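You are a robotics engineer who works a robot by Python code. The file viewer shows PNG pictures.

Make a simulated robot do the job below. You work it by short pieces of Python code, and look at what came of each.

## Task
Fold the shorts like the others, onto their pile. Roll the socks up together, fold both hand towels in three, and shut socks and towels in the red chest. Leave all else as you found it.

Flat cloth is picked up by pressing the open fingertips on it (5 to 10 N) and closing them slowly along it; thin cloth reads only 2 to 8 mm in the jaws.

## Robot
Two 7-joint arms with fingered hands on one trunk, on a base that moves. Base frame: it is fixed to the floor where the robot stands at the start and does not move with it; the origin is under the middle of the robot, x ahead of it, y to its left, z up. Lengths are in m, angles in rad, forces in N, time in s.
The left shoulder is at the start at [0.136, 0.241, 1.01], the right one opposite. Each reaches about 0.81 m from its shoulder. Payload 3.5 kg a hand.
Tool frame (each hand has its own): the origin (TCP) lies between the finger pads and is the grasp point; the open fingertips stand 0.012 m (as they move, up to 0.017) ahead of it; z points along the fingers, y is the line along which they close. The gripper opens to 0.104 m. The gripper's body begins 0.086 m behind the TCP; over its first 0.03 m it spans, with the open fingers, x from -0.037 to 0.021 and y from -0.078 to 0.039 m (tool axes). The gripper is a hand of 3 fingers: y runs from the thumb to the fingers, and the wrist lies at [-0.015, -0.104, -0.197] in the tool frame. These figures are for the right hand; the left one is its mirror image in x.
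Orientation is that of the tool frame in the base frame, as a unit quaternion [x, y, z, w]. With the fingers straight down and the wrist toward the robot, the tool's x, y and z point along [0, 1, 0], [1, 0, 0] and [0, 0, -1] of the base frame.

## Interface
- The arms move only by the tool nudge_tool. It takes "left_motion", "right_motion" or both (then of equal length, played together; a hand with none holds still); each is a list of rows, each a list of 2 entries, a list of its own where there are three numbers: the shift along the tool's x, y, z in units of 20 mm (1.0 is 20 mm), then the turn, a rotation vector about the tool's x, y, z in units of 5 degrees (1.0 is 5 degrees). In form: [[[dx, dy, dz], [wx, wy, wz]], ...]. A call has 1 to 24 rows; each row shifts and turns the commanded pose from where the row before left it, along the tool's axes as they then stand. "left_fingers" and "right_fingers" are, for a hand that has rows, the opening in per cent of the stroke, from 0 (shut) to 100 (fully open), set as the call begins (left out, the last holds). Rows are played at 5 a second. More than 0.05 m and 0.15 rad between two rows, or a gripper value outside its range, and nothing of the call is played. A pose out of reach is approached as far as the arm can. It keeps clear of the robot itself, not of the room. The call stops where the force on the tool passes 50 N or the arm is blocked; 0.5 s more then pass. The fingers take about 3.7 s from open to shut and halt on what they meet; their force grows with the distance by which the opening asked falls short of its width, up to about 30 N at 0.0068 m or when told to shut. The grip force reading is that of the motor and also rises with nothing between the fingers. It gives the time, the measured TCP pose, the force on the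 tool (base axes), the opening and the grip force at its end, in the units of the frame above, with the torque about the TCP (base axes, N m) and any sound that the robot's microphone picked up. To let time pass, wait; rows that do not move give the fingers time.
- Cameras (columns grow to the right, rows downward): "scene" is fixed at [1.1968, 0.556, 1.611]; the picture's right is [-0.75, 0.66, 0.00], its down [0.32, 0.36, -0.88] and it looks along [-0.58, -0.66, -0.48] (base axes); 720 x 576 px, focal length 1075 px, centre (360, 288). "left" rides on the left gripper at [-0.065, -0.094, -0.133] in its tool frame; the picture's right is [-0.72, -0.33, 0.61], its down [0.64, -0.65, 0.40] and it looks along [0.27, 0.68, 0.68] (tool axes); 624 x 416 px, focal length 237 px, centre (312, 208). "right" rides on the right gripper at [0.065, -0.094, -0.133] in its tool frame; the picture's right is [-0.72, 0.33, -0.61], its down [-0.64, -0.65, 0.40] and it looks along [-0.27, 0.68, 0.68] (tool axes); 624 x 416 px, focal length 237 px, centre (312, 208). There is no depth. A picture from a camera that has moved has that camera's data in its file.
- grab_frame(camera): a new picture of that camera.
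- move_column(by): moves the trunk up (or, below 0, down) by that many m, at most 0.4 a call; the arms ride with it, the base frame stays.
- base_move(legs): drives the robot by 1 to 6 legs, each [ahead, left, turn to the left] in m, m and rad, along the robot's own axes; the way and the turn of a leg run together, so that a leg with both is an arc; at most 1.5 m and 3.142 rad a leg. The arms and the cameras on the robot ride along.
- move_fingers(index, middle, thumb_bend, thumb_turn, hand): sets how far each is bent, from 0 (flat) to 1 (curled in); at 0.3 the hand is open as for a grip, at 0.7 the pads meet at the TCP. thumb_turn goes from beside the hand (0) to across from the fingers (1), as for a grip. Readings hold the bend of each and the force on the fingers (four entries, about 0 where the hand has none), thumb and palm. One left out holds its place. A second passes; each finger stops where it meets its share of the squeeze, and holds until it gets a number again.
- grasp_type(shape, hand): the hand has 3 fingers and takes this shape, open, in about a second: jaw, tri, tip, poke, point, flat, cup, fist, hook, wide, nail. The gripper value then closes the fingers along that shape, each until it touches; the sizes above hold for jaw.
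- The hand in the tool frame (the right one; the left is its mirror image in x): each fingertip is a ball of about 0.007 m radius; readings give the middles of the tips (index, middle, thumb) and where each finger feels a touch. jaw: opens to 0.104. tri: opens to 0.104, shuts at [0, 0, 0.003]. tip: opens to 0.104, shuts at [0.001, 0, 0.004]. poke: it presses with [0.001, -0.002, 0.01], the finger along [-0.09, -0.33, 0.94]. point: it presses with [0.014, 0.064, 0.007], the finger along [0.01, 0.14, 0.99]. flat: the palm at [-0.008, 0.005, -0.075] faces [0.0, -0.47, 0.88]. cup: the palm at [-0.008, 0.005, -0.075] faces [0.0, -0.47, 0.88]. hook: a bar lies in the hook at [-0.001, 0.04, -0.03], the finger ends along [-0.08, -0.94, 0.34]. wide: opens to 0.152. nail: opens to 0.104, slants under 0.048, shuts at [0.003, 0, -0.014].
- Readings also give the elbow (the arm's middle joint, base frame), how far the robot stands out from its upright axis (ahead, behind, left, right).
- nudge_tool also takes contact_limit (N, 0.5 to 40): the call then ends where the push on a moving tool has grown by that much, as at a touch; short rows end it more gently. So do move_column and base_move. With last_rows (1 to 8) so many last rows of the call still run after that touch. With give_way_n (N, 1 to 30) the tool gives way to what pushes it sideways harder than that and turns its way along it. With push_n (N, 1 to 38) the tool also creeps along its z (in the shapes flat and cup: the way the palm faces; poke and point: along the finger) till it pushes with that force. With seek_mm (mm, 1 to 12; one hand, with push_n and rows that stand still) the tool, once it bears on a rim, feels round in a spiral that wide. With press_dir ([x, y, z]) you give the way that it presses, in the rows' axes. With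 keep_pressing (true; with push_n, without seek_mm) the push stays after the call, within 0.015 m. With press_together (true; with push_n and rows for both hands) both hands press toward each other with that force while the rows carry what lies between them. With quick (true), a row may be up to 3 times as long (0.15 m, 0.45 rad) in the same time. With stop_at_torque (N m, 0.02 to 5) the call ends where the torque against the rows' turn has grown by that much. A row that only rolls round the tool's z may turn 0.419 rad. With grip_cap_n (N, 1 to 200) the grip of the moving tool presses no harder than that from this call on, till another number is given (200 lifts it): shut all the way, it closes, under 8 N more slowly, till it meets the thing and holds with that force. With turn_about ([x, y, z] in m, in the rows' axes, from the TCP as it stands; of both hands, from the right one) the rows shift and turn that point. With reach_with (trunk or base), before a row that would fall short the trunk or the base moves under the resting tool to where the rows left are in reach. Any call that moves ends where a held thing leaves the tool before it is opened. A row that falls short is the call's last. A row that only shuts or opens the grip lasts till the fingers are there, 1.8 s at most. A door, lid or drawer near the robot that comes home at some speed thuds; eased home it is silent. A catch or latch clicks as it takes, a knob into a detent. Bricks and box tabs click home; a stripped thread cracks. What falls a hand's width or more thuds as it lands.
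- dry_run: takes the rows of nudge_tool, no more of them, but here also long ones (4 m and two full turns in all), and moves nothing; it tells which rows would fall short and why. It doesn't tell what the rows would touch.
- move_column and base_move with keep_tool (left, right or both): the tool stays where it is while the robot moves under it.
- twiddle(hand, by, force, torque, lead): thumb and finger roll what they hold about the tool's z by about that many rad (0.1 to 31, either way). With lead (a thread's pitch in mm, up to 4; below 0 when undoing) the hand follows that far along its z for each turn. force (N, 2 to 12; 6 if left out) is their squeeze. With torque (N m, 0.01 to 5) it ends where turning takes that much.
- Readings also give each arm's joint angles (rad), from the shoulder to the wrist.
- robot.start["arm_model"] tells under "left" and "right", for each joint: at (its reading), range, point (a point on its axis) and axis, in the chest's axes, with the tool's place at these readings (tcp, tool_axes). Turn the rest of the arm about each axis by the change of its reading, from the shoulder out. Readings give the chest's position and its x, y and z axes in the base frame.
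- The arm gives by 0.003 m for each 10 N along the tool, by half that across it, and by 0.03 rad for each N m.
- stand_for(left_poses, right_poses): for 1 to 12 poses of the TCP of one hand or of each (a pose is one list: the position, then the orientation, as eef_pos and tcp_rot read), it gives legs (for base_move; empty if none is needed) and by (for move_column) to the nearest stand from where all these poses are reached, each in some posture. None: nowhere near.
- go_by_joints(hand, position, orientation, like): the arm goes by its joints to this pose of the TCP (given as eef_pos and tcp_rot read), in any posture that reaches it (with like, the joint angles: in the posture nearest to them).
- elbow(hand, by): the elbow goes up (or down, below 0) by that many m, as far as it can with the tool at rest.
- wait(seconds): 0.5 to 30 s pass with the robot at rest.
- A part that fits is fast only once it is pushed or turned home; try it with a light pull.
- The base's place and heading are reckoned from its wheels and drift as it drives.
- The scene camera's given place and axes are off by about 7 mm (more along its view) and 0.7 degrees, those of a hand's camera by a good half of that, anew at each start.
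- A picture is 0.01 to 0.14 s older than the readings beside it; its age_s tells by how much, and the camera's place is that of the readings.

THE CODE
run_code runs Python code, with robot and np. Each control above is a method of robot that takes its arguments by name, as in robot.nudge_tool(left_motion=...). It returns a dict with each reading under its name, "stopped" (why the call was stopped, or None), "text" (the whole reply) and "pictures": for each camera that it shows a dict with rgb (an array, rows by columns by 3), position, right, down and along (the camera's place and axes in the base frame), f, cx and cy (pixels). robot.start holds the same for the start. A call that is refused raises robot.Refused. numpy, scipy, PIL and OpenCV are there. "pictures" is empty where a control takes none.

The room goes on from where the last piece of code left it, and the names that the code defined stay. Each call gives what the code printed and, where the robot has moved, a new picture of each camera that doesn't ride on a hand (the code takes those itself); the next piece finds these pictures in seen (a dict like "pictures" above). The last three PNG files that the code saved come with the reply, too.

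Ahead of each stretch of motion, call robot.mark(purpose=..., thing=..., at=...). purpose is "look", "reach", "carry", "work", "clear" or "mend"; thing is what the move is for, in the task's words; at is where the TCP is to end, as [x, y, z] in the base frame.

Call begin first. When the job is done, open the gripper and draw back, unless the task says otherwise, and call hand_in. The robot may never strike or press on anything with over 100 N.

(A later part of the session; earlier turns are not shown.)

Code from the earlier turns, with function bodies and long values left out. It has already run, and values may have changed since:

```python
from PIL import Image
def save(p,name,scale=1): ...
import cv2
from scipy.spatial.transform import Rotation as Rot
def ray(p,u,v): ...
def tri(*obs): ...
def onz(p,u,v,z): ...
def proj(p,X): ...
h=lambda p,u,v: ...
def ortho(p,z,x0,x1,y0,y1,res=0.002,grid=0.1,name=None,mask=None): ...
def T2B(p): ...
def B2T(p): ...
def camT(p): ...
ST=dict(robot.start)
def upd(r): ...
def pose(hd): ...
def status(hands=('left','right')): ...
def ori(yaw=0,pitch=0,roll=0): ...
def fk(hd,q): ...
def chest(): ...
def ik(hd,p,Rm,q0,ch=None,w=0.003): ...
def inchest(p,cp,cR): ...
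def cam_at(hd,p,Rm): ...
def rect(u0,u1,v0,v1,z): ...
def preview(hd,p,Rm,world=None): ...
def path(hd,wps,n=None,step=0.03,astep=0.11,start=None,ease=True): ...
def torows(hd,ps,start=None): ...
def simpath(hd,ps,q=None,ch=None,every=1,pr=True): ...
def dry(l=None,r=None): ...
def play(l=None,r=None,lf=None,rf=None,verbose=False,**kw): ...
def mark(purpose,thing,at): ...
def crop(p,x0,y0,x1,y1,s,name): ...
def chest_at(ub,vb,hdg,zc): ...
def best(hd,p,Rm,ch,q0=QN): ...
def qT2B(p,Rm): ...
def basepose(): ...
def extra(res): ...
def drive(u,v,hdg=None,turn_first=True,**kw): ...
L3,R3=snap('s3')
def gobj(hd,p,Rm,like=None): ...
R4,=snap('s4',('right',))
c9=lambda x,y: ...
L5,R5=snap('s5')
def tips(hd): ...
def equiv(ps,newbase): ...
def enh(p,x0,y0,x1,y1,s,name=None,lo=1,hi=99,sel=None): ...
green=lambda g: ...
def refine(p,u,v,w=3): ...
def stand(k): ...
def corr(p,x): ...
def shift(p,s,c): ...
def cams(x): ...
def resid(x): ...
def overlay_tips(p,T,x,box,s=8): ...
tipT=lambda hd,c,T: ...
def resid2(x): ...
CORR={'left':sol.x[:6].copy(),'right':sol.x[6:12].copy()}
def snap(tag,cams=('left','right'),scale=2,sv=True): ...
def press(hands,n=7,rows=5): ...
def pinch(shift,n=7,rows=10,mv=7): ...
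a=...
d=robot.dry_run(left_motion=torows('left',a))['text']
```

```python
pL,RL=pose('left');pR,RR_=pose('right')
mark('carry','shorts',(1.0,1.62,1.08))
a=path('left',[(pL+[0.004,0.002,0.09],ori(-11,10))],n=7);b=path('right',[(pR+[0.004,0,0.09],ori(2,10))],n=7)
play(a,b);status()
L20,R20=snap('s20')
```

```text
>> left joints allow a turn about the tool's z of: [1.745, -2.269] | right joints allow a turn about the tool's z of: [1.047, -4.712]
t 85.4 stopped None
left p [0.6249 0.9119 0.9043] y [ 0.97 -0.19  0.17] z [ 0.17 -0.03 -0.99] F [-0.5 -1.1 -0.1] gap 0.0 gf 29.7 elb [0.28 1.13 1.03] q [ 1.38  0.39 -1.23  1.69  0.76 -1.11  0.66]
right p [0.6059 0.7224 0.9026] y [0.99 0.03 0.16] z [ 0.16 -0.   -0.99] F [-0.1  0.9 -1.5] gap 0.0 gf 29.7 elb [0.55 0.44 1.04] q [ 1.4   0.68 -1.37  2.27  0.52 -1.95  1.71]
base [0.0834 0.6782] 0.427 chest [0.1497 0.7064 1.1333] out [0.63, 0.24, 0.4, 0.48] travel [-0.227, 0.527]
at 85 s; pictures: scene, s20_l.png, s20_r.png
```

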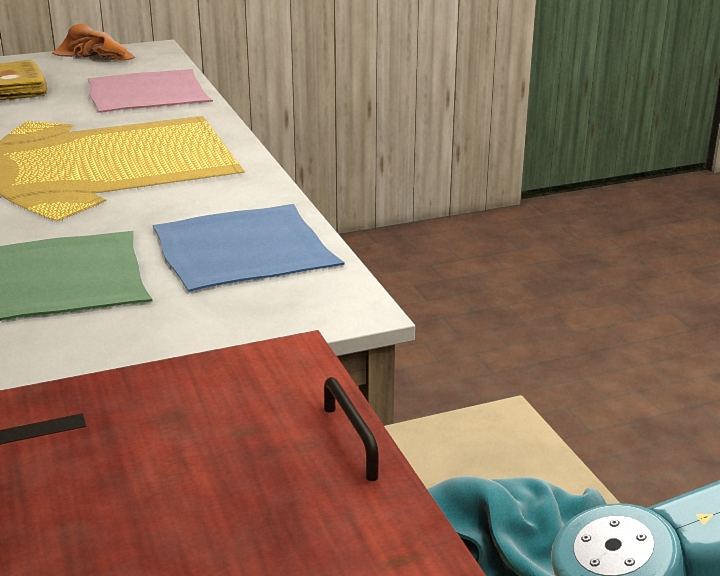

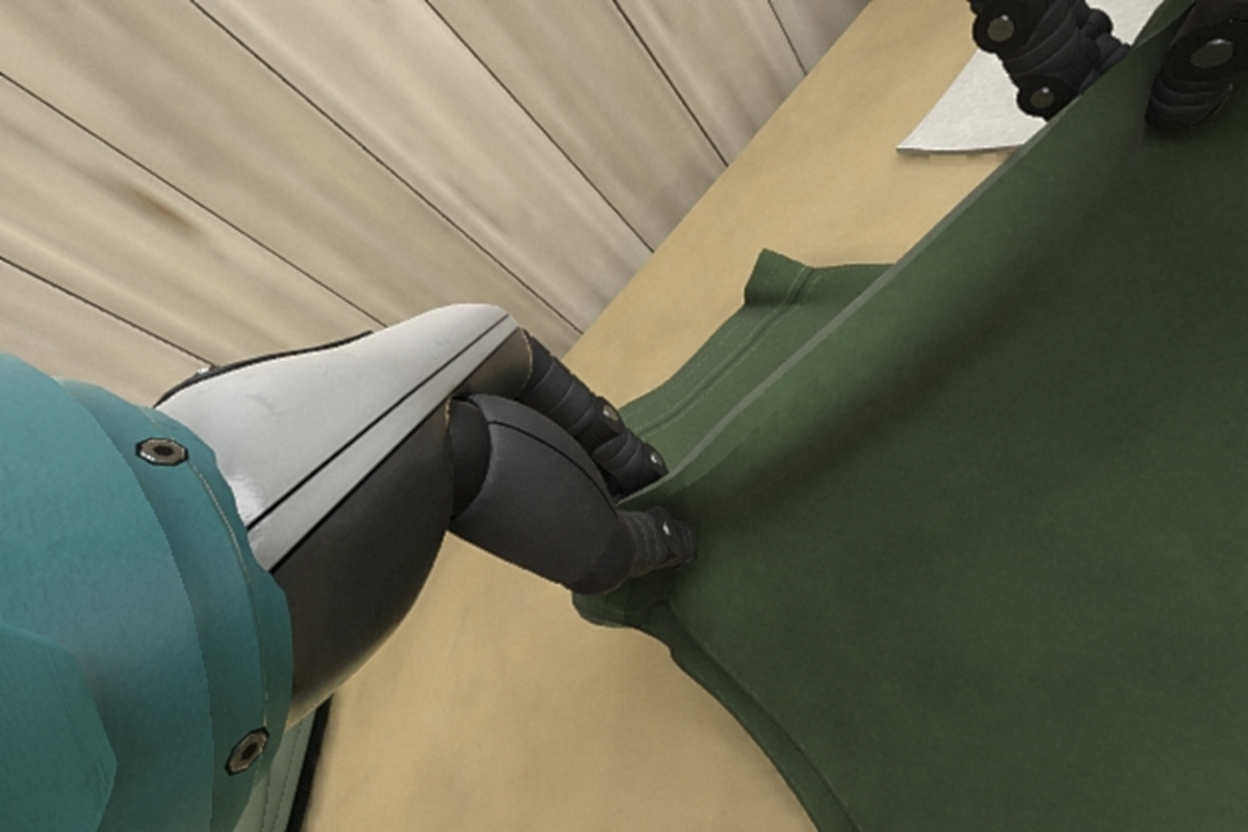

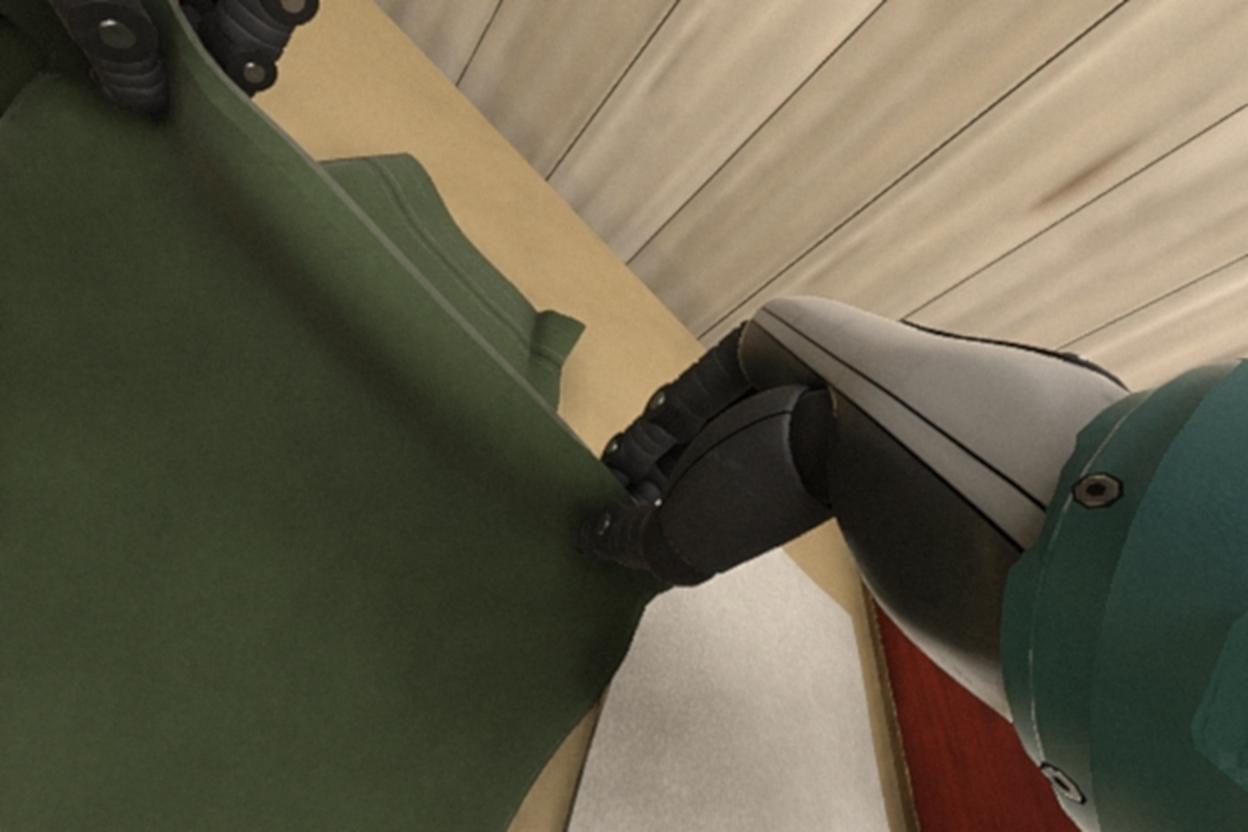

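```python
a=path('left',[((0.632,0.914,1.0),ori(-11,25)),((0.655,0.925,1.12),ori(-8,42))],n=12)
b=path('right',[((0.614,0.725,1.0),ori(2,25)),((0.645,0.736,1.12),ori(6,42))],n=12)
qa,e1,_=simpath('left',a,every=4);qb,e2,_=simpath('right',b,every=4);dry(a,b)
u0,v0,h0=basepose()
def ride(ps,b0,b1):
    Q=Rot.from_euler('z',b1[2]-b0[2],degrees=True).as_matrix()
    return (Q@(np.asarray(ps[0])-[b0[0],b0[1],0])+[b1[0],b1[1],0],Q@ps[1])
for nb in [(0.125,1.40,8),(0.125,1.44,4)]:
    ch=chest_at(*nb,1.133);print('stand',nb)
    sl=ride(a[-1],(u0,v0,h0),nb);sr=ride(b[-1],(u0,v0,h0),nb)
    a2=path('left',[((1.0,1.61,1.10),ori(-7,55)),((0.93,1.61,0.99),ori(-7,50)),((0.765,1.61,0.865),ori(-7,35))],n=12,start=sl,ease=False)
    b2=path('right',[((0.995,1.42,1.10),ori(8,55)),((0.925,1.42,0.99),ori(8,50)),((0.76,1.42,0.865),ori(8,35))],n=12,start=sr,ease=False)
    simpath('left',[sl]+a2,q=qa,ch=ch,every=2);simpath('right',[sr]+b2,q=qb,ch=ch,every=2)
```

```text
0 [0.625 0.912 0.913] [ 1.39  0.4  -1.22  1.71  0.75 -1.11  0.67] 0.0 [0.28 1.13 1.03]
4 [0.631 0.914 0.992] [ 1.42  0.46 -1.14  1.85  0.67 -1.07  0.73] 0.0 [0.27 1.14 1.04]
8 [0.644 0.92  1.075] [ 1.46  0.46 -1.05  1.9   0.57 -1.04  0.79] 0.0 [0.27 1.15 1.06]
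11 [0.655 0.925 1.12 ] [ 1.49  0.45 -1.01  1.88  0.52 -1.01  0.81] 0.0 [0.28 1.15 1.07]
0 [0.606 0.722 0.911] [ 1.41  0.68 -1.37  2.29  0.51 -1.97  1.71] 0.0 [0.55 0.44 1.05]
4 [0.613 0.725 0.992] [ 1.89  0.65 -1.69  2.38  0.66 -1.98  1.95] 0.0 [0.57 0.46 1.16]
8 [0.63  0.731 1.075] [ 2.11  0.65 -1.72  2.39  0.64 -1.97  1.89] 0.0 [0.55 0.45 1.21]
11 [0.645 0.736 1.12 ] [ 2.18  0.66 -1.72  2.36  0.58 -1.93  1.81] 0.0 [0.55 0.44 1.23]
every row is in reach
left fingertips at the last pose, as now bent (base frame): [[0.928, 0.644, 1.118], [0.937, 0.66, 1.117], [0.92, 0.655, 1.106]]
right fingertips at the last pose, as now bent (base frame): [[0.86, 0.481, 1.119], [0.859, 0.465, 1.119], [0.845, 0.478, 1.108]]
stand (0.125, 1.4, 8)
0 [0.743 1.475 1.12 ] [ 1.51  0.44 -1.    1.89  0.51 -1.02  0.81] 0.0 [0.44 1.8  1.07]
2 [0.899 1.548 1.118] [ 1.61  0.31 -1.05  1.16  0.63 -0.54  0.54] 0.0001 [0.47 1.76 1.09]
4 [0.981 1.597 1.11 ] [ 1.72 -0.03 -0.81  0.29  1.36 -0.19 -0.54] 0.0034 [0.49 1.66 1.13]
6 [0.996 1.61  1.091] [ 1.69 -0.08 -0.69  0.2   1.5  -0.06 -0.82] 0.0112 [0.49 1.65 1.12]
8 [0.932 1.61  0.992] [ 1.14 -0.11 -0.08  0.97  0.32 -0.41 -0.3 ] 0.0001 [0.44 1.65 0.97]
10 [0.857 1.61  0.922] [ 0.83 -0.12 -0.06  1.38  0.21 -0.64 -0.25] 0.0 [0.39 1.64 0.9 ]
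12 [0.765 1.61  0.865] [ 0.54 -0.11 -0.08  1.74  0.16 -0.85 -0.23] 0.0 [0.31 1.63 0.86]
0 [0.68  1.296 1.12 ] [ 2.2   0.67 -1.71  2.37  0.58 -1.94  1.8 ] 0.0 [0.51 1.04 1.23]
2 [0.861 1.36  1.118] [ 2.07  0.46 -1.81  1.64  0.35 -1.33  1.67] 0.0 [0.54 1.1  1.2 ]
4 [0.963 1.404 1.112] [ 1.95  0.21 -1.82  1.01  0.24 -0.87  1.66] 0.0 [0.55 1.18 1.17]
6 [0.995 1.42  1.1  ] [ 1.87  0.11 -1.83  0.72  0.04 -0.6   1.79] 0.0 [0.55 1.21 1.15]
8 [0.937 1.42  1.005] [ 1.78  0.27 -1.86  1.15 -0.05 -0.88  1.88] 0.0 [0.55 1.16 1.12]
10 [0.858 1.42  0.927] [ 1.71  0.36 -1.9   1.49 -0.02 -1.11  1.89] 0.0 [0.55 1.13 1.1 ]
12 [0.76  1.42  0.865] [ 1.63  0.41 -1.94  1.79  0.01 -1.36  1.91] 0.0 [0.54 1.12 1.08]
stand (0.125, 1.44, 4)
0 [0.747 1.471 1.12 ] [ 1.51  0.44 -1.    1.89  0.51 -1.02  0.81] 0.0 [0.47 1.81 1.07]
2 [0.901 1.547 1.118] [ 1.58  0.34 -1.04  1.23  0.58 -0.58  0.59] 0.0 [0.49 1.79 1.09]
4 [0.982 1.597 1.11 ] [ 1.69  0.14 -1.09  0.61  0.66 -0.23  0.46] 0.0001 [0.5  1.73 1.11]
6 [0.996 1.61  1.09 ] [ 1.6   0.02 -0.74  0.46  0.15 -0.18  0.58] 0.0002 [0.5  1.69 1.1 ]
8 [0.931 1.61  0.991] [ 1.18  0.18 -0.63  1.11 -0.06 -0.45  0.66] 0.0 [0.46 1.74 0.98]
10 [0.857 1.61  0.921] [ 0.94  0.3  -0.65  1.47 -0.05 -0.66  0.68] 0.0 [0.41 1.77 0.93]
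12 [0.765 1.61  0.865] [ 0.7   0.42 -0.65  1.81 -0.06 -0.86  0.7 ] 0.0 [0.35 1.8  0.89]
0 [0.671 1.298 1.12 ] [ 2.2   0.67 -1.71  2.37  0.58 -1.94  1.8 ] 0.0 [0.48 1.06 1.23]
2 [0.856 1.36  1.118] [ 2.07  0.44 -1.8   1.63  0.35 -1.32  1.67] 0.0 [0.52 1.12 1.2 ]
4 [0.961 1.403 1.112] [ 1.95  0.19 -1.82  0.99  0.24 -0.83  1.66] 0.0 [0.54 1.2  1.17]
6 [0.995 1.42  1.101] [ 1.86  0.07 -1.81  0.66  0.02 -0.51  1.8 ] 0.0 [0.54 1.23 1.15]
8 [0.939 1.42  1.008] [ 1.76  0.26 -1.84  1.11 -0.09 -0.79  1.88] 0.0 [0.54 1.18 1.12]
10 [0.859 1.42  0.927] [ 1.7   0.37 -1.88  1.48 -0.06 -1.03  1.88] 0.0 [0.53 1.14 1.1 ]
12 [0.76  1.42  0.865] [ 1.63  0.44 -1.93  1.8  -0.02 -1.28  1.88] 0.0 [0.52 1.12 1.08]
at 85 s; pictures: scene
```

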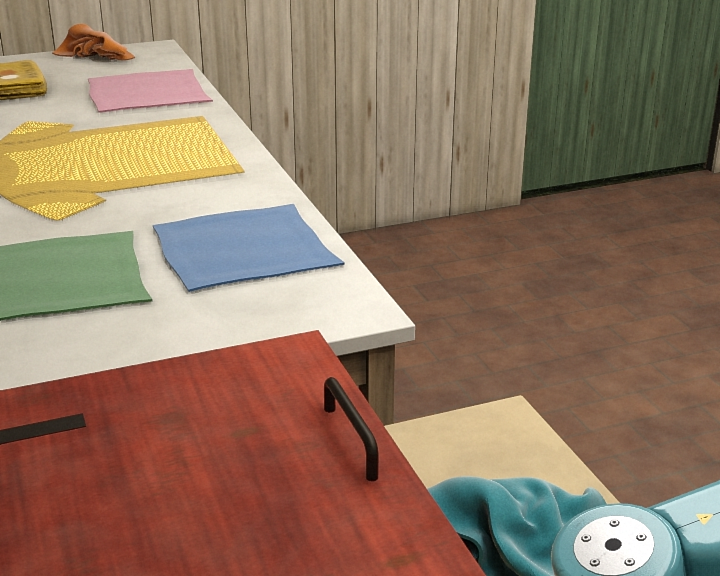

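```python
cL3=corr(L3,CORR['left']);cR3=corr(R3,CORR['right']);cR4=corr(R4,CORR['right']);cR5=corr(R5,CORR['right'])
print('wall',onz(cL3,700/2,545/2,0),onz(cL3,890/2,418/2,0),onz(cL3,500/2,685/2,0),'leg',onz(cL3,940/2,478/2,0))
NB=(0.122,1.41,6)
u0,v0,h0=basepose()
cl=ride((np.array([0.87,1.55,1.13]),ori(-10,48)),NB,(u0,v0,h0));cr=ride((np.array([0.85,1.361,1.13]),ori(4,48)),NB,(u0,v0,h0))
print(cl[0],cr[0])
a=path('left',[((0.632,0.914,1.0),ori(-11,25)),((0.655,0.935,1.095),ori(-7,38)),cl],n=18)
b=path('right',[((0.614,0.725,1.0),ori(2,25)),((0.645,0.746,1.095),ori(7,38)),cr],n=18)
print([round(float(np.linalg.norm(x[0]-y[0])),3) for x,y in zip(a,b)])
qa,e1,_=simpath('left',a,every=6);qb,e2,_=simpath('right',b,every=6)
d=robot.dry_run(left_motion=torows('left',a),right_motion=torows('right',b))['text'];print(d)
if d.startswith('every'):
    play(a,b);status();L21,R21=snap('s21')
```

```text
wall [-0.2847  1.908   0.    ] [0.3649 1.8986 0.    ] [-1.2306  1.9019  0.    ] leg [0.3503 1.7042 0.    ]
[0.7486 1.0479 1.13  ] [0.7895 0.8623 1.13  ]
[0.19, 0.19, 0.19, 0.19, 0.19, 0.189, 0.187, 0.186, 0.184, 0.183, 0.181, 0.18, 0.181, 0.183, 0.185, 0.187, 0.189, 0.19]
0 [0.625 0.912 0.911] [ 1.39  0.39 -1.23  1.71  0.76 -1.11  0.66] 0.0 [0.28 1.13 1.03]
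6 [0.637 0.918 1.035] [ 1.45  0.46 -1.09  1.88  0.63 -1.07  0.77] 0.0 [0.27 1.15 1.05]
12 [0.687 0.971 1.118] [ 1.5   0.43 -1.01  1.75  0.43 -1.01  0.83] 0.0 [0.28 1.14 1.07]
17 [0.749 1.048 1.13 ] [ 1.52  0.36 -0.99  1.42  0.28 -0.82  0.84] 0.0 [0.29 1.13 1.07]
0 [0.606 0.722 0.91 ] [ 1.41  0.68 -1.37  2.29  0.51 -1.96  1.71] 0.0 [0.55 0.44 1.05]
6 [0.624 0.731 1.05 ] [ 2.03  0.65 -1.69  2.38  0.66 -1.97  1.89] 0.0 [0.56 0.45 1.19]
12 [0.703 0.791 1.12 ] [ 2.11  0.66 -1.73  2.12  0.44 -1.58  1.67] 0.0 [0.55 0.45 1.21]
17 [0.789 0.862 1.13 ] [ 2.03  0.53 -1.75  1.69  0.29 -1.15  1.61] 0.0 [0.56 0.49 1.2 ]
every row is in reach
left fingertips at the last pose, as now bent (base frame): [[1.06, 0.729, 1.129], [1.064, 0.746, 1.128], [1.05, 0.737, 1.116]]
right fingertips at the last pose, as now bent (base frame): [[1.036, 0.554, 1.131], [1.04, 0.538, 1.131], [1.024, 0.546, 1.118]]
>> left joints allow a turn about the tool's z of: [0.524, -1.92] | right joints allow a turn about the tool's z of: [2.094, -1.222]
t 89.5 stopped None
left p [0.7492 1.0477 1.1295] y [0.66 0.1  0.74] z [ 0.73  0.11 -0.67] F [-2.  -5.3 -0.4] gap 0.0 gf 30.2 elb [0.29 1.13 1.08] q [ 1.53  0.37 -1.    1.42  0.29 -0.81  0.84]
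right p [0.7885 0.8617 1.1307] y [0.61 0.26 0.75] z [ 0.69  0.29 -0.67] F [-1.  -0.1 -2.7] gap 0.0 gf 29.9 elb [0.56 0.49 1.21] q [ 2.08  0.52 -1.82  1.7   0.3  -1.14  1.66]
base [0.0834 0.6782] 0.427 chest [0.1498 0.7066 1.1334] out [0.78, 0.24, 0.4, 0.44] travel [-0.227, 0.527]
at 90 s; pictures: scene, s21_l.png, s21_r.png
```

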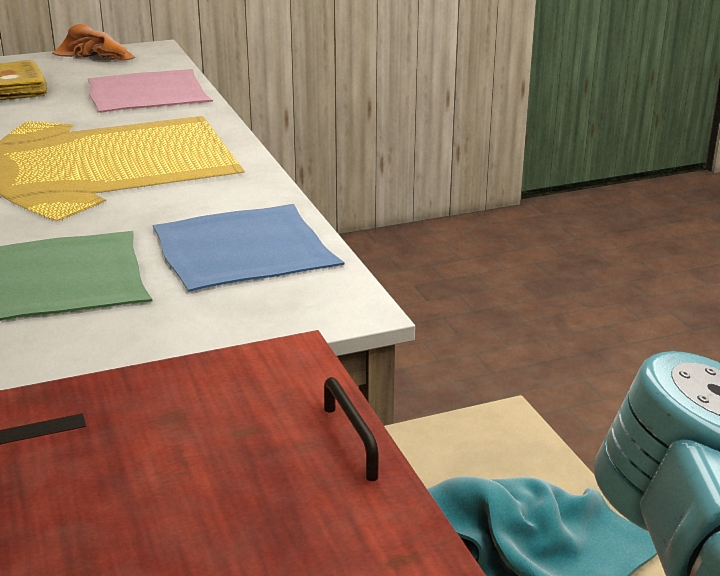

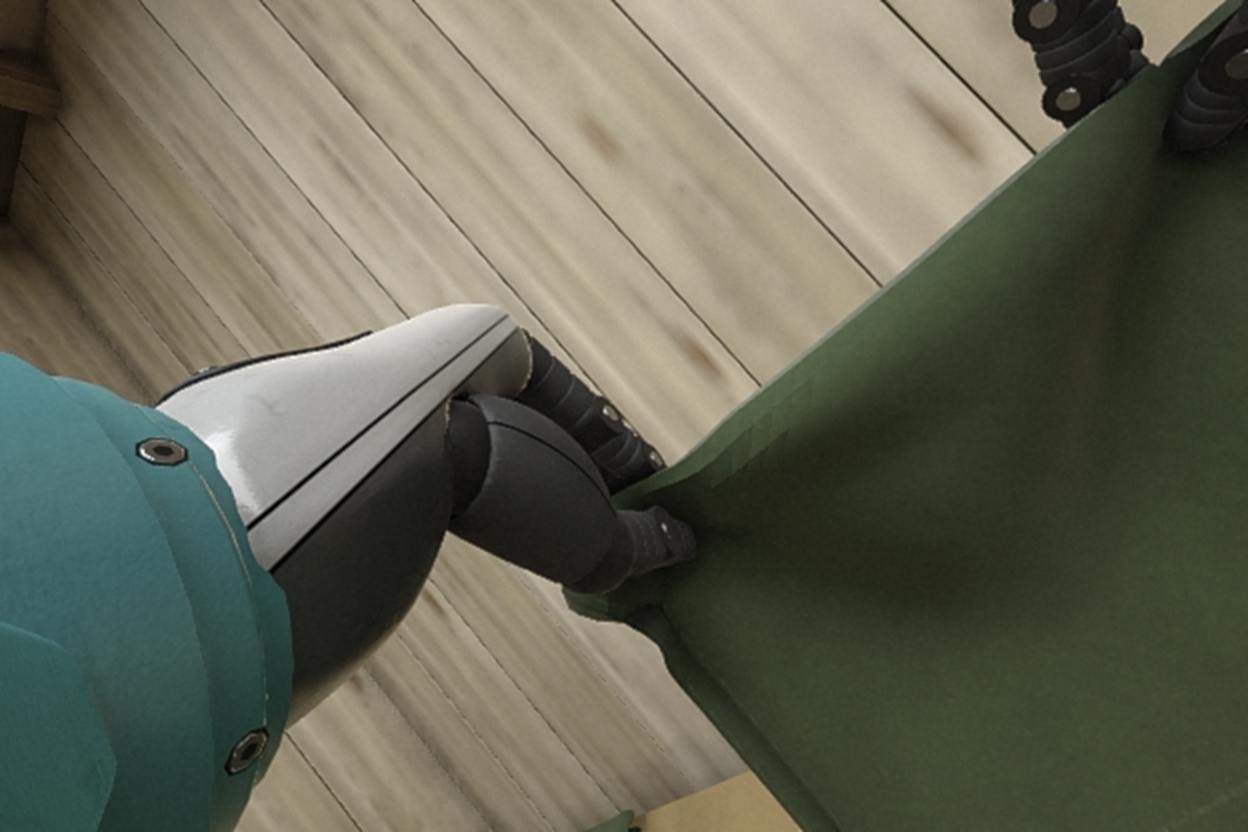

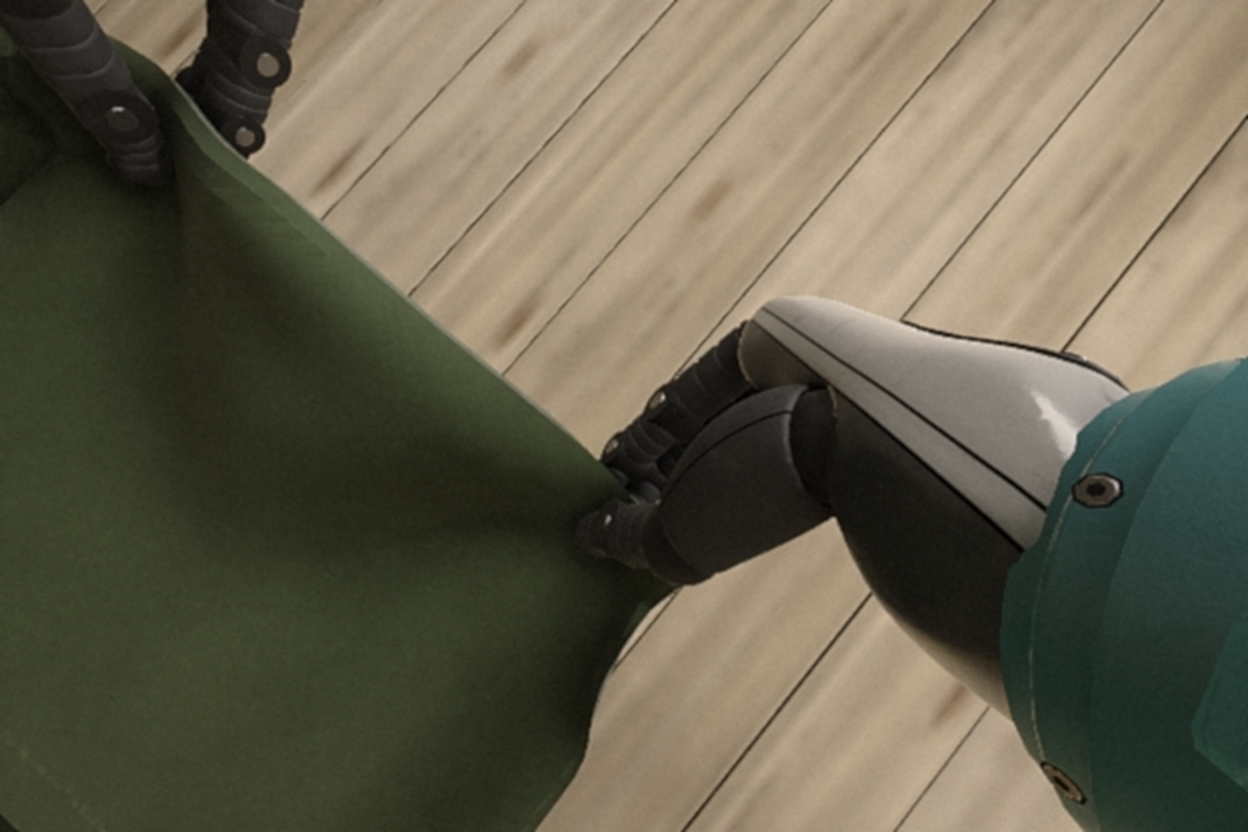

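```python
o,d=ray(L21,55/2,100/2);print('shelf',o+d*(1.12-o[0])/d[0],o+d*(0.95-o[0])/d[0])
def arc(u,v,hdg,gain=1.025,**kw):
    u0,v0,h0=basepose();dh=np.radians(hdg-h0);a=np.radians(h0)+dh/2
    d=np.array([[np.cos(a),np.sin(a)],[-np.sin(a),np.cos(a)]])@np.array([u-u0,v-v0])
    k=(dh/2)/np.sin(dh/2) if abs(dh)>1e-4 else 1
    legs=[[float(d[0]*k*gain),float(d[1]*k*gain),float(dh)]];print('legs',legs)
    res=upd(robot.base_move(legs=legs,**kw));extra(res);return res
mark('carry','shorts',(0.87,1.55,1.13))
arc(0.118,1.405,6);status()
L22,R22=snap('s22')
```

```text
shelf [1.12   1.6051 2.2458] [0.95   1.3982 1.8921]
legs [[0.23094851060591998, 0.7125755963736816, -0.32236477827122884]]
t 94.1 stopped None
left p [0.8775 1.555  1.1294] y [ 0.66 -0.12  0.74] z [ 0.73 -0.13 -0.67] F [-3.5 -4.3 -0.3] gap 0.0 gf 30.5 elb [0.47 1.78 1.08] q [ 1.53  0.37 -1.    1.42  0.29 -0.81  0.85]
right p [0.8573 1.3666 1.1309] y [0.66 0.05 0.75] z [ 0.74  0.06 -0.67] F [-0.7  0.3 -2.7] gap 0.0 gf 30.3 elb [0.52 1.08 1.21] q [ 2.08  0.52 -1.81  1.69  0.3  -1.14  1.66]
base [0.131  1.4106] 0.106 chest [0.2018 1.4186 1.1334] out [0.78, 0.24, 0.4, 0.44] travel [-0.227, 0.527]
at 95 s; pictures: scene, s22_l.png, s22_r.png
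```

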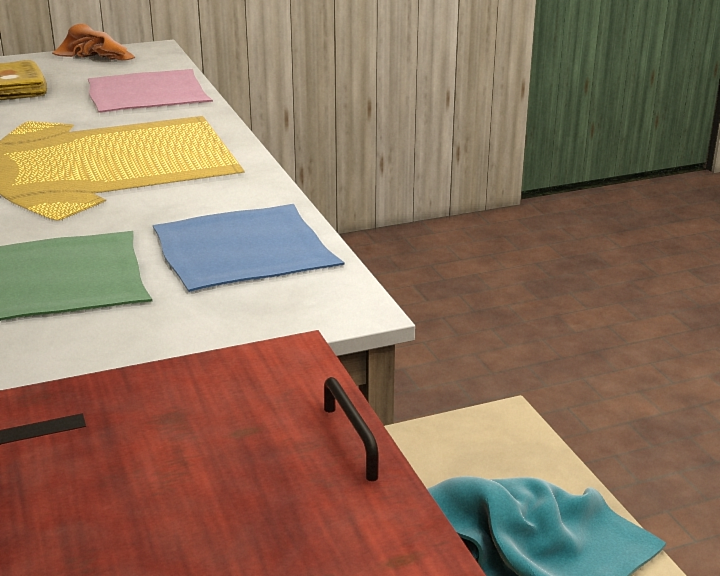

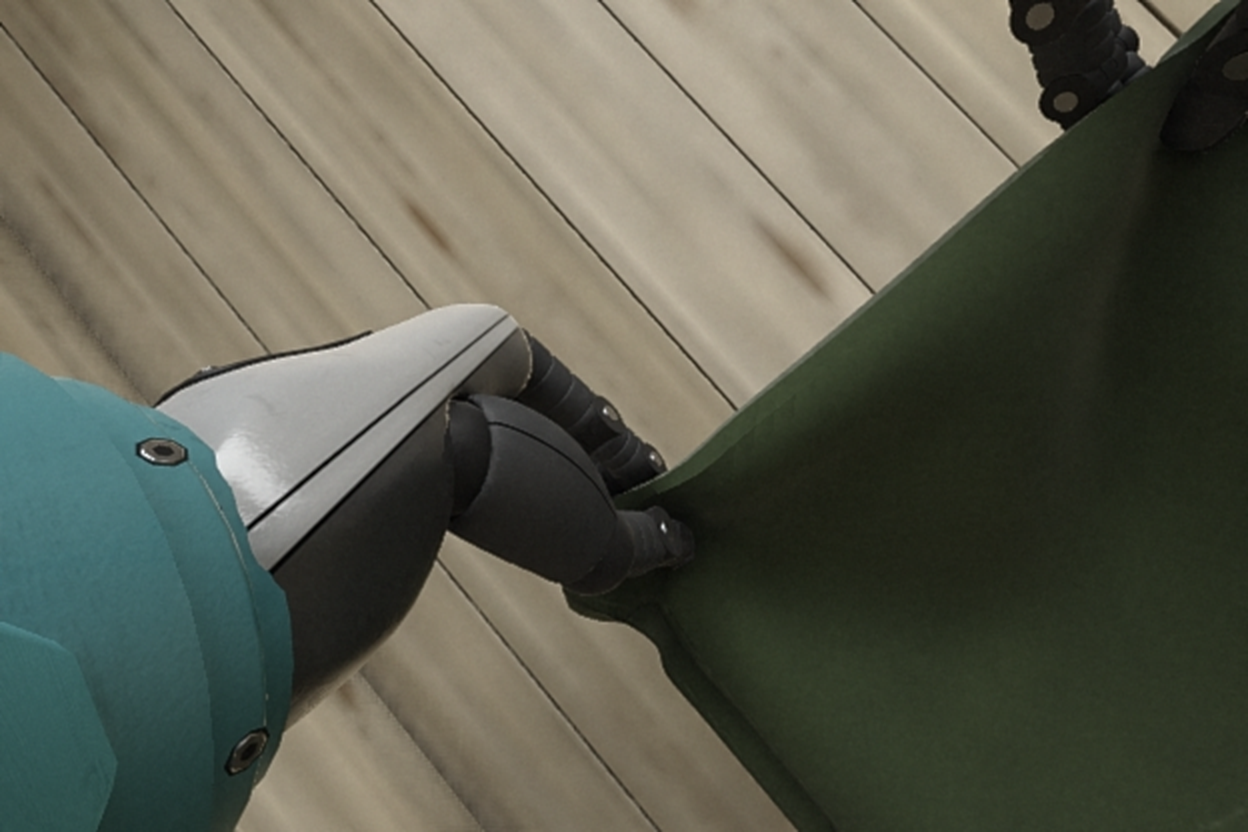

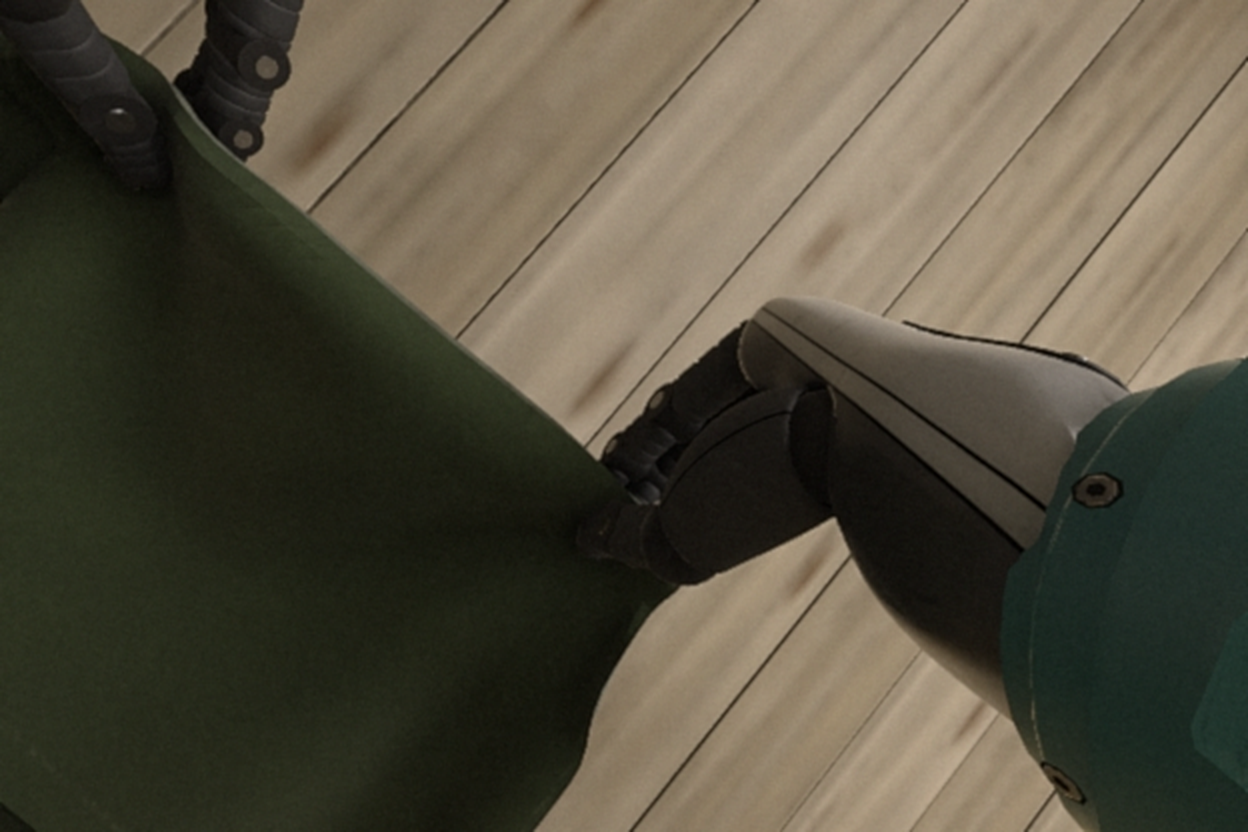

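```python
def wallview(p,u,v0,v1,z0,z1,res=0.001):
    vs=np.arange(v1,v0,-res);zs=np.arange(z1,z0,-res);Zz,V=np.meshgrid(zs,vs,indexing='ij')
    uv,d=proj(p,np.stack([np.full_like(V,u),V,Zz],-1));uv[d<=0.01]=-100
    im=cv2.remap(p['rgb'],(uv[...,0]-0.5).astype(np.float32),(uv[...,1]-0.5).astype(np.float32),cv2.INTER_CUBIC)
    im=np.ascontiguousarray(im)
    for y in np.arange(np.ceil(v0/.1)*.1,v1,.1):
        c=int(round((v1-y)/res));cv2.line(im,(c,0),(c,10),(255,255,0),1);cv2.putText(im,'%.1f'%y,(c+2,20),0,0.4,(255,0,255),1)
    return im
ims=[wallview(p,1.12,0.9,2.0,1.0,1.2) for p in(cR3,cR4,cR5,L22,R22)]
Image.fromarray(np.vstack(ims)).save('o.png')
for nm,px3,px4 in [('pile waist R',(515,307),(624,205)),('pile waist L',(493.5,232),(586,86)),('hem',(497,349),(594,263)),('fold R',(383,337),(360,176))]:
    print(nm,tri(h(cR3,*px3),h(cR4,*px4)))
print('fold L',onz(cR3,357/2,203/2,0.82))
```

```text
pile waist R (array([1.0068, 1.4713, 0.8272]), [0.0002, 0.0002])
pile waist L (array([1.0061, 1.6576, 0.8294]), [0.0024, 0.0024])
hem (array([0.9389, 1.3717, 0.8265]), [0.0009, 0.0009])
fold R (array([0.7423, 1.3835, 0.8282]), [0.0005, 0.0005])
fold L [0.7495 1.6616 0.82  ]
at 95 s; pictures: o.png
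```

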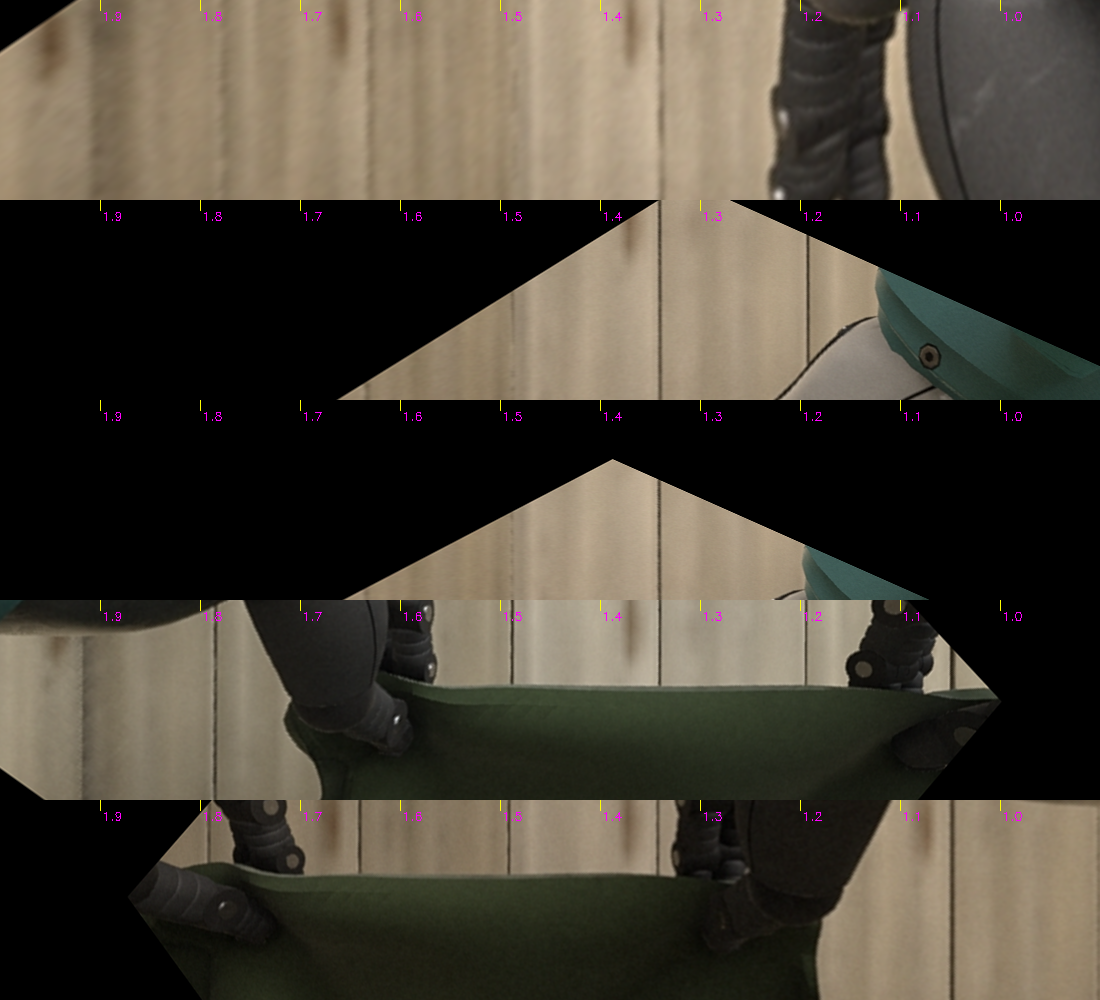

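```python
VL,VR=1.612,1.426
prof=[(1.0,1.112,54),(0.993,1.075,54),(0.96,1.028,50),(0.87,0.935,42),(0.768,0.853,32)]
wl=[((u+0.003,VL,z),ori(-6,p)) for u,z,p in prof];wr=[((u-0.003,VR,z),ori(8,p)) for u,z,p in prof]
a1=path('left',wl[:1],n=8);b1=path('right',wr[:1],n=8)
a2=path('left',wl[1:],n=16,start=a1[-1]);b2=path('right',wr[1:],n=16,start=b1[-1])
simpath('left',a1+a2,every=2);simpath('right',b1+b2,every=4);dry(a1+a2,b1+b2)
```

```text
0 [0.887 1.559 1.128] [ 1.53  0.36 -1.    1.37  0.28 -0.77  0.84] 0.0 [0.47 1.77 1.08]
2 [0.923 1.575 1.123] [ 1.55  0.3  -1.    1.17  0.26 -0.62  0.82] 0.0 [0.48 1.76 1.08]
4 [0.958 1.592 1.118] [ 1.59  0.22 -1.01  0.9   0.25 -0.44  0.8 ] 0.0 [0.49 1.73 1.09]
6 [0.993 1.608 1.113] [ 1.71  0.04 -1.11  0.4   0.39 -0.15  0.73] 0.0003 [0.5  1.68 1.13]
8 [1.002 1.612 1.104] [ 1.74 -0.03 -1.27  0.2   0.52 -0.02  0.75] 0.0054 [0.5  1.65 1.13]
10 [0.992 1.612 1.065] [ 1.7  -0.09 -1.31  0.06  0.4   0.07  0.89] 0.0024 [0.5  1.64 1.12]
12 [0.96  1.612 1.024] [ 1.67 -0.08 -1.66  0.06  0.28  0.1   1.36] 0.029 [0.5  1.64 1.1 ]
14 [0.925 1.612 0.986] [ 1.64 -0.06 -1.88  0.06  0.17  0.16  1.69] 0.0554 [0.49 1.64 1.08]
16 [0.888 1.612 0.949] [ 1.6  -0.04 -2.01  0.06  0.1   0.26  1.88] 0.0815 [0.49 1.65 1.07]
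18 [0.85  1.612 0.915] [ 1.58 -0.01 -2.11  0.06  0.05  0.4   2.03] 0.1052 [0.49 1.66 1.06]
20 [0.81  1.612 0.882] [ 1.55  0.02 -2.19  0.06  0.    0.54  2.15] 0.1267 [0.49 1.67 1.05]
22 [0.778 1.612 0.858] [ 1.53  0.03 -2.24  0.06 -0.01  0.65  2.2 ] 0.1426 [0.49 1.68 1.04]
23 [0.771 1.612 0.853] [ 1.52  0.04 -2.25  0.06 -0.01  0.67  2.21] 0.1456 [0.48 1.68 1.04]
0 [0.868 1.371 1.129] [ 2.06  0.5  -1.82  1.64  0.29 -1.11  1.66] 0.0 [0.53 1.09 1.2 ]
4 [0.947 1.405 1.119] [ 1.96  0.28 -1.82  1.15  0.18 -0.83  1.69] 0.0 [0.54 1.16 1.18]
8 [0.996 1.426 1.104] [ 1.85  0.05 -1.82  0.64  0.09 -0.55  1.74] 0.0 [0.55 1.23 1.15]
12 [0.954 1.426 1.024] [ 1.78  0.19 -1.84  1.01  0.02 -0.78  1.82] 0.0 [0.55 1.18 1.13]
16 [0.882 1.426 0.949] [ 1.72  0.31 -1.88  1.37  0.03 -1.01  1.84] 0.0 [0.55 1.15 1.11]
20 [0.804 1.426 0.882] [ 1.65  0.36 -1.92  1.63  0.05 -1.2   1.86] 0.0 [0.54 1.13 1.09]
23 [0.765 1.426 0.853] [ 1.61  0.37 -1.93  1.73  0.07 -1.29  1.88] 0.0 [0.54 1.13 1.07]
left hand would fall short: row 8 (row 8: the arm is stretched; short by 0.008 m and 0.0 rad; another posture of the arm reaches the last pose; with reach_with the robot looks for a place from which the rows are in reach)
left fingertips at the last pose, as now bent (base frame): [[1.268, 1.253, 0.851], [1.276, 1.269, 0.85], [1.257, 1.266, 0.842]]
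right fingertips at the last pose, as now bent (base frame): [[1.206, 1.093, 0.851], [1.205, 1.076, 0.851], [1.189, 1.088, 0.843]]
at 96 s; pictures: scene
```

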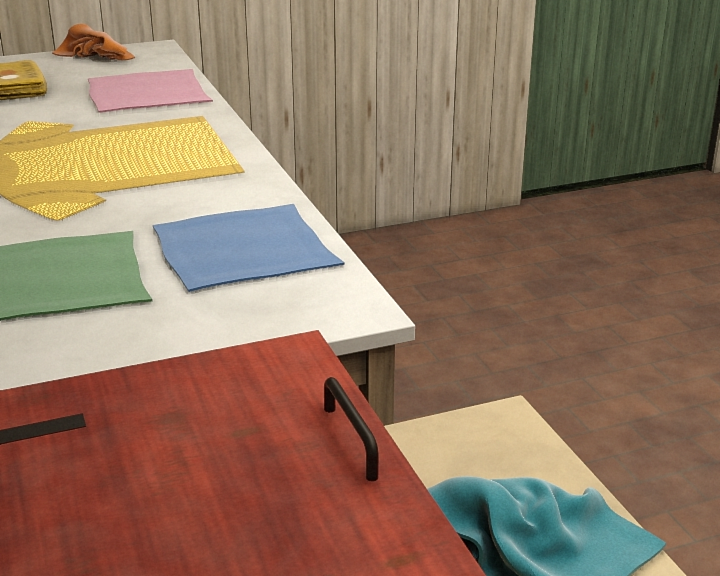

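```python
prof=[(0.981,1.105,56),(0.976,1.068,55),(0.952,1.022,51),(0.87,0.935,42),(0.768,0.853,32)]
wl=[((u+0.003,VL,z),ori(-6,p)) for u,z,p in prof];wr=[((u-0.003,VR,z),ori(8,p)) for u,z,p in prof]
a1=path('left',wl[:1],n=7);b1=path('right',wr[:1],n=7)
a2=path('left',wl[1:4],n=10,start=a1[-1],ease=False);b2=path('right',wr[1:4],n=10,start=b1[-1],ease=False)
simpath('left',a1+a2,every=2)
d=robot.dry_run(left_motion=torows('left',a1+a2),right_motion=torows('right',b1+b2))['text'];print(d)
if d.startswith('every'):
    mark('carry','shorts',wl[-1][0])
    play(a1+[a1[-1]]*2+a2,b1+[b1[-1]]*2+b2);status();L23,R23=snap('s23')
```

```text
0 [0.888 1.56  1.127] [ 1.52  0.36 -1.    1.37  0.27 -0.76  0.85] 0.0 [0.47 1.77 1.08]
2 [0.922 1.579 1.119] [ 1.52  0.31 -0.99  1.18  0.21 -0.61  0.85] 0.0 [0.48 1.76 1.07]
4 [0.957 1.597 1.111] [ 1.54  0.23 -0.97  0.94  0.13 -0.42  0.87] 0.0 [0.48 1.74 1.08]
6 [0.984 1.612 1.105] [ 1.58  0.12 -0.92  0.63  0.04 -0.23  0.88] 0.0 [0.49 1.71 1.09]
8 [0.978 1.612 1.064] [ 1.48  0.13 -0.86  0.7  -0.06 -0.23  0.9 ] 0.0 [0.49 1.71 1.06]
10 [0.958 1.612 1.027] [ 1.39  0.21 -0.88  0.88 -0.03 -0.34  0.9 ] 0.0 [0.48 1.73 1.04]
12 [0.934 1.612 0.993] [ 1.3   0.28 -0.9   1.05 -0.01 -0.43  0.9 ] 0.0 [0.46 1.75 1.01]
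14 [0.906 1.612 0.963] [ 1.21  0.34 -0.91  1.21 -0.   -0.53  0.91] 0.0 [0.44 1.77 0.99]
16 [0.873 1.612 0.935] [ 1.13  0.41 -0.91  1.38  0.01 -0.62  0.92] 0.0 [0.42 1.79 0.98]
every row is in reach
left fingertips at the last pose, as now bent (base frame): [[1.364, 1.219, 0.934], [1.372, 1.235, 0.933], [1.355, 1.231, 0.923]]
right fingertips at the last pose, as now bent (base frame): [[1.302, 1.059, 0.934], [1.301, 1.041, 0.934], [1.287, 1.053, 0.923]]
>> left joints allow a turn about the tool's z of: [1.571, -2.094] | right joints allow a turn about the tool's z of: [1.745, -2.269]
t 100.0 stopped None
left p [0.8723 1.6129 0.9344] y [ 0.74 -0.08  0.67] z [ 0.67 -0.06 -0.74] F [-3.3 -3.8  0. ] gap 0.0 gf 29.9 elb [0.42 1.78 0.97] q [ 1.12  0.41 -0.9   1.38  0.   -0.63  0.91]
right p [0.8672 1.4268 0.9348] y [0.73 0.1  0.67] z [ 0.67  0.09 -0.74] F [-0.3 -0.3 -2. ] gap 0.0 gf 29.8 elb [0.55 1.15 1.1 ] q [ 1.7   0.32 -1.88  1.43  0.01 -1.06  1.85]
base [0.1311 1.4109] 0.106 chest [0.2016 1.4195 1.1341] out [0.78, 0.24, 0.42, 0.38] travel [-0.227, 0.527]
at 100 s; pictures: scene, s23_l.png, s23_r.png
```

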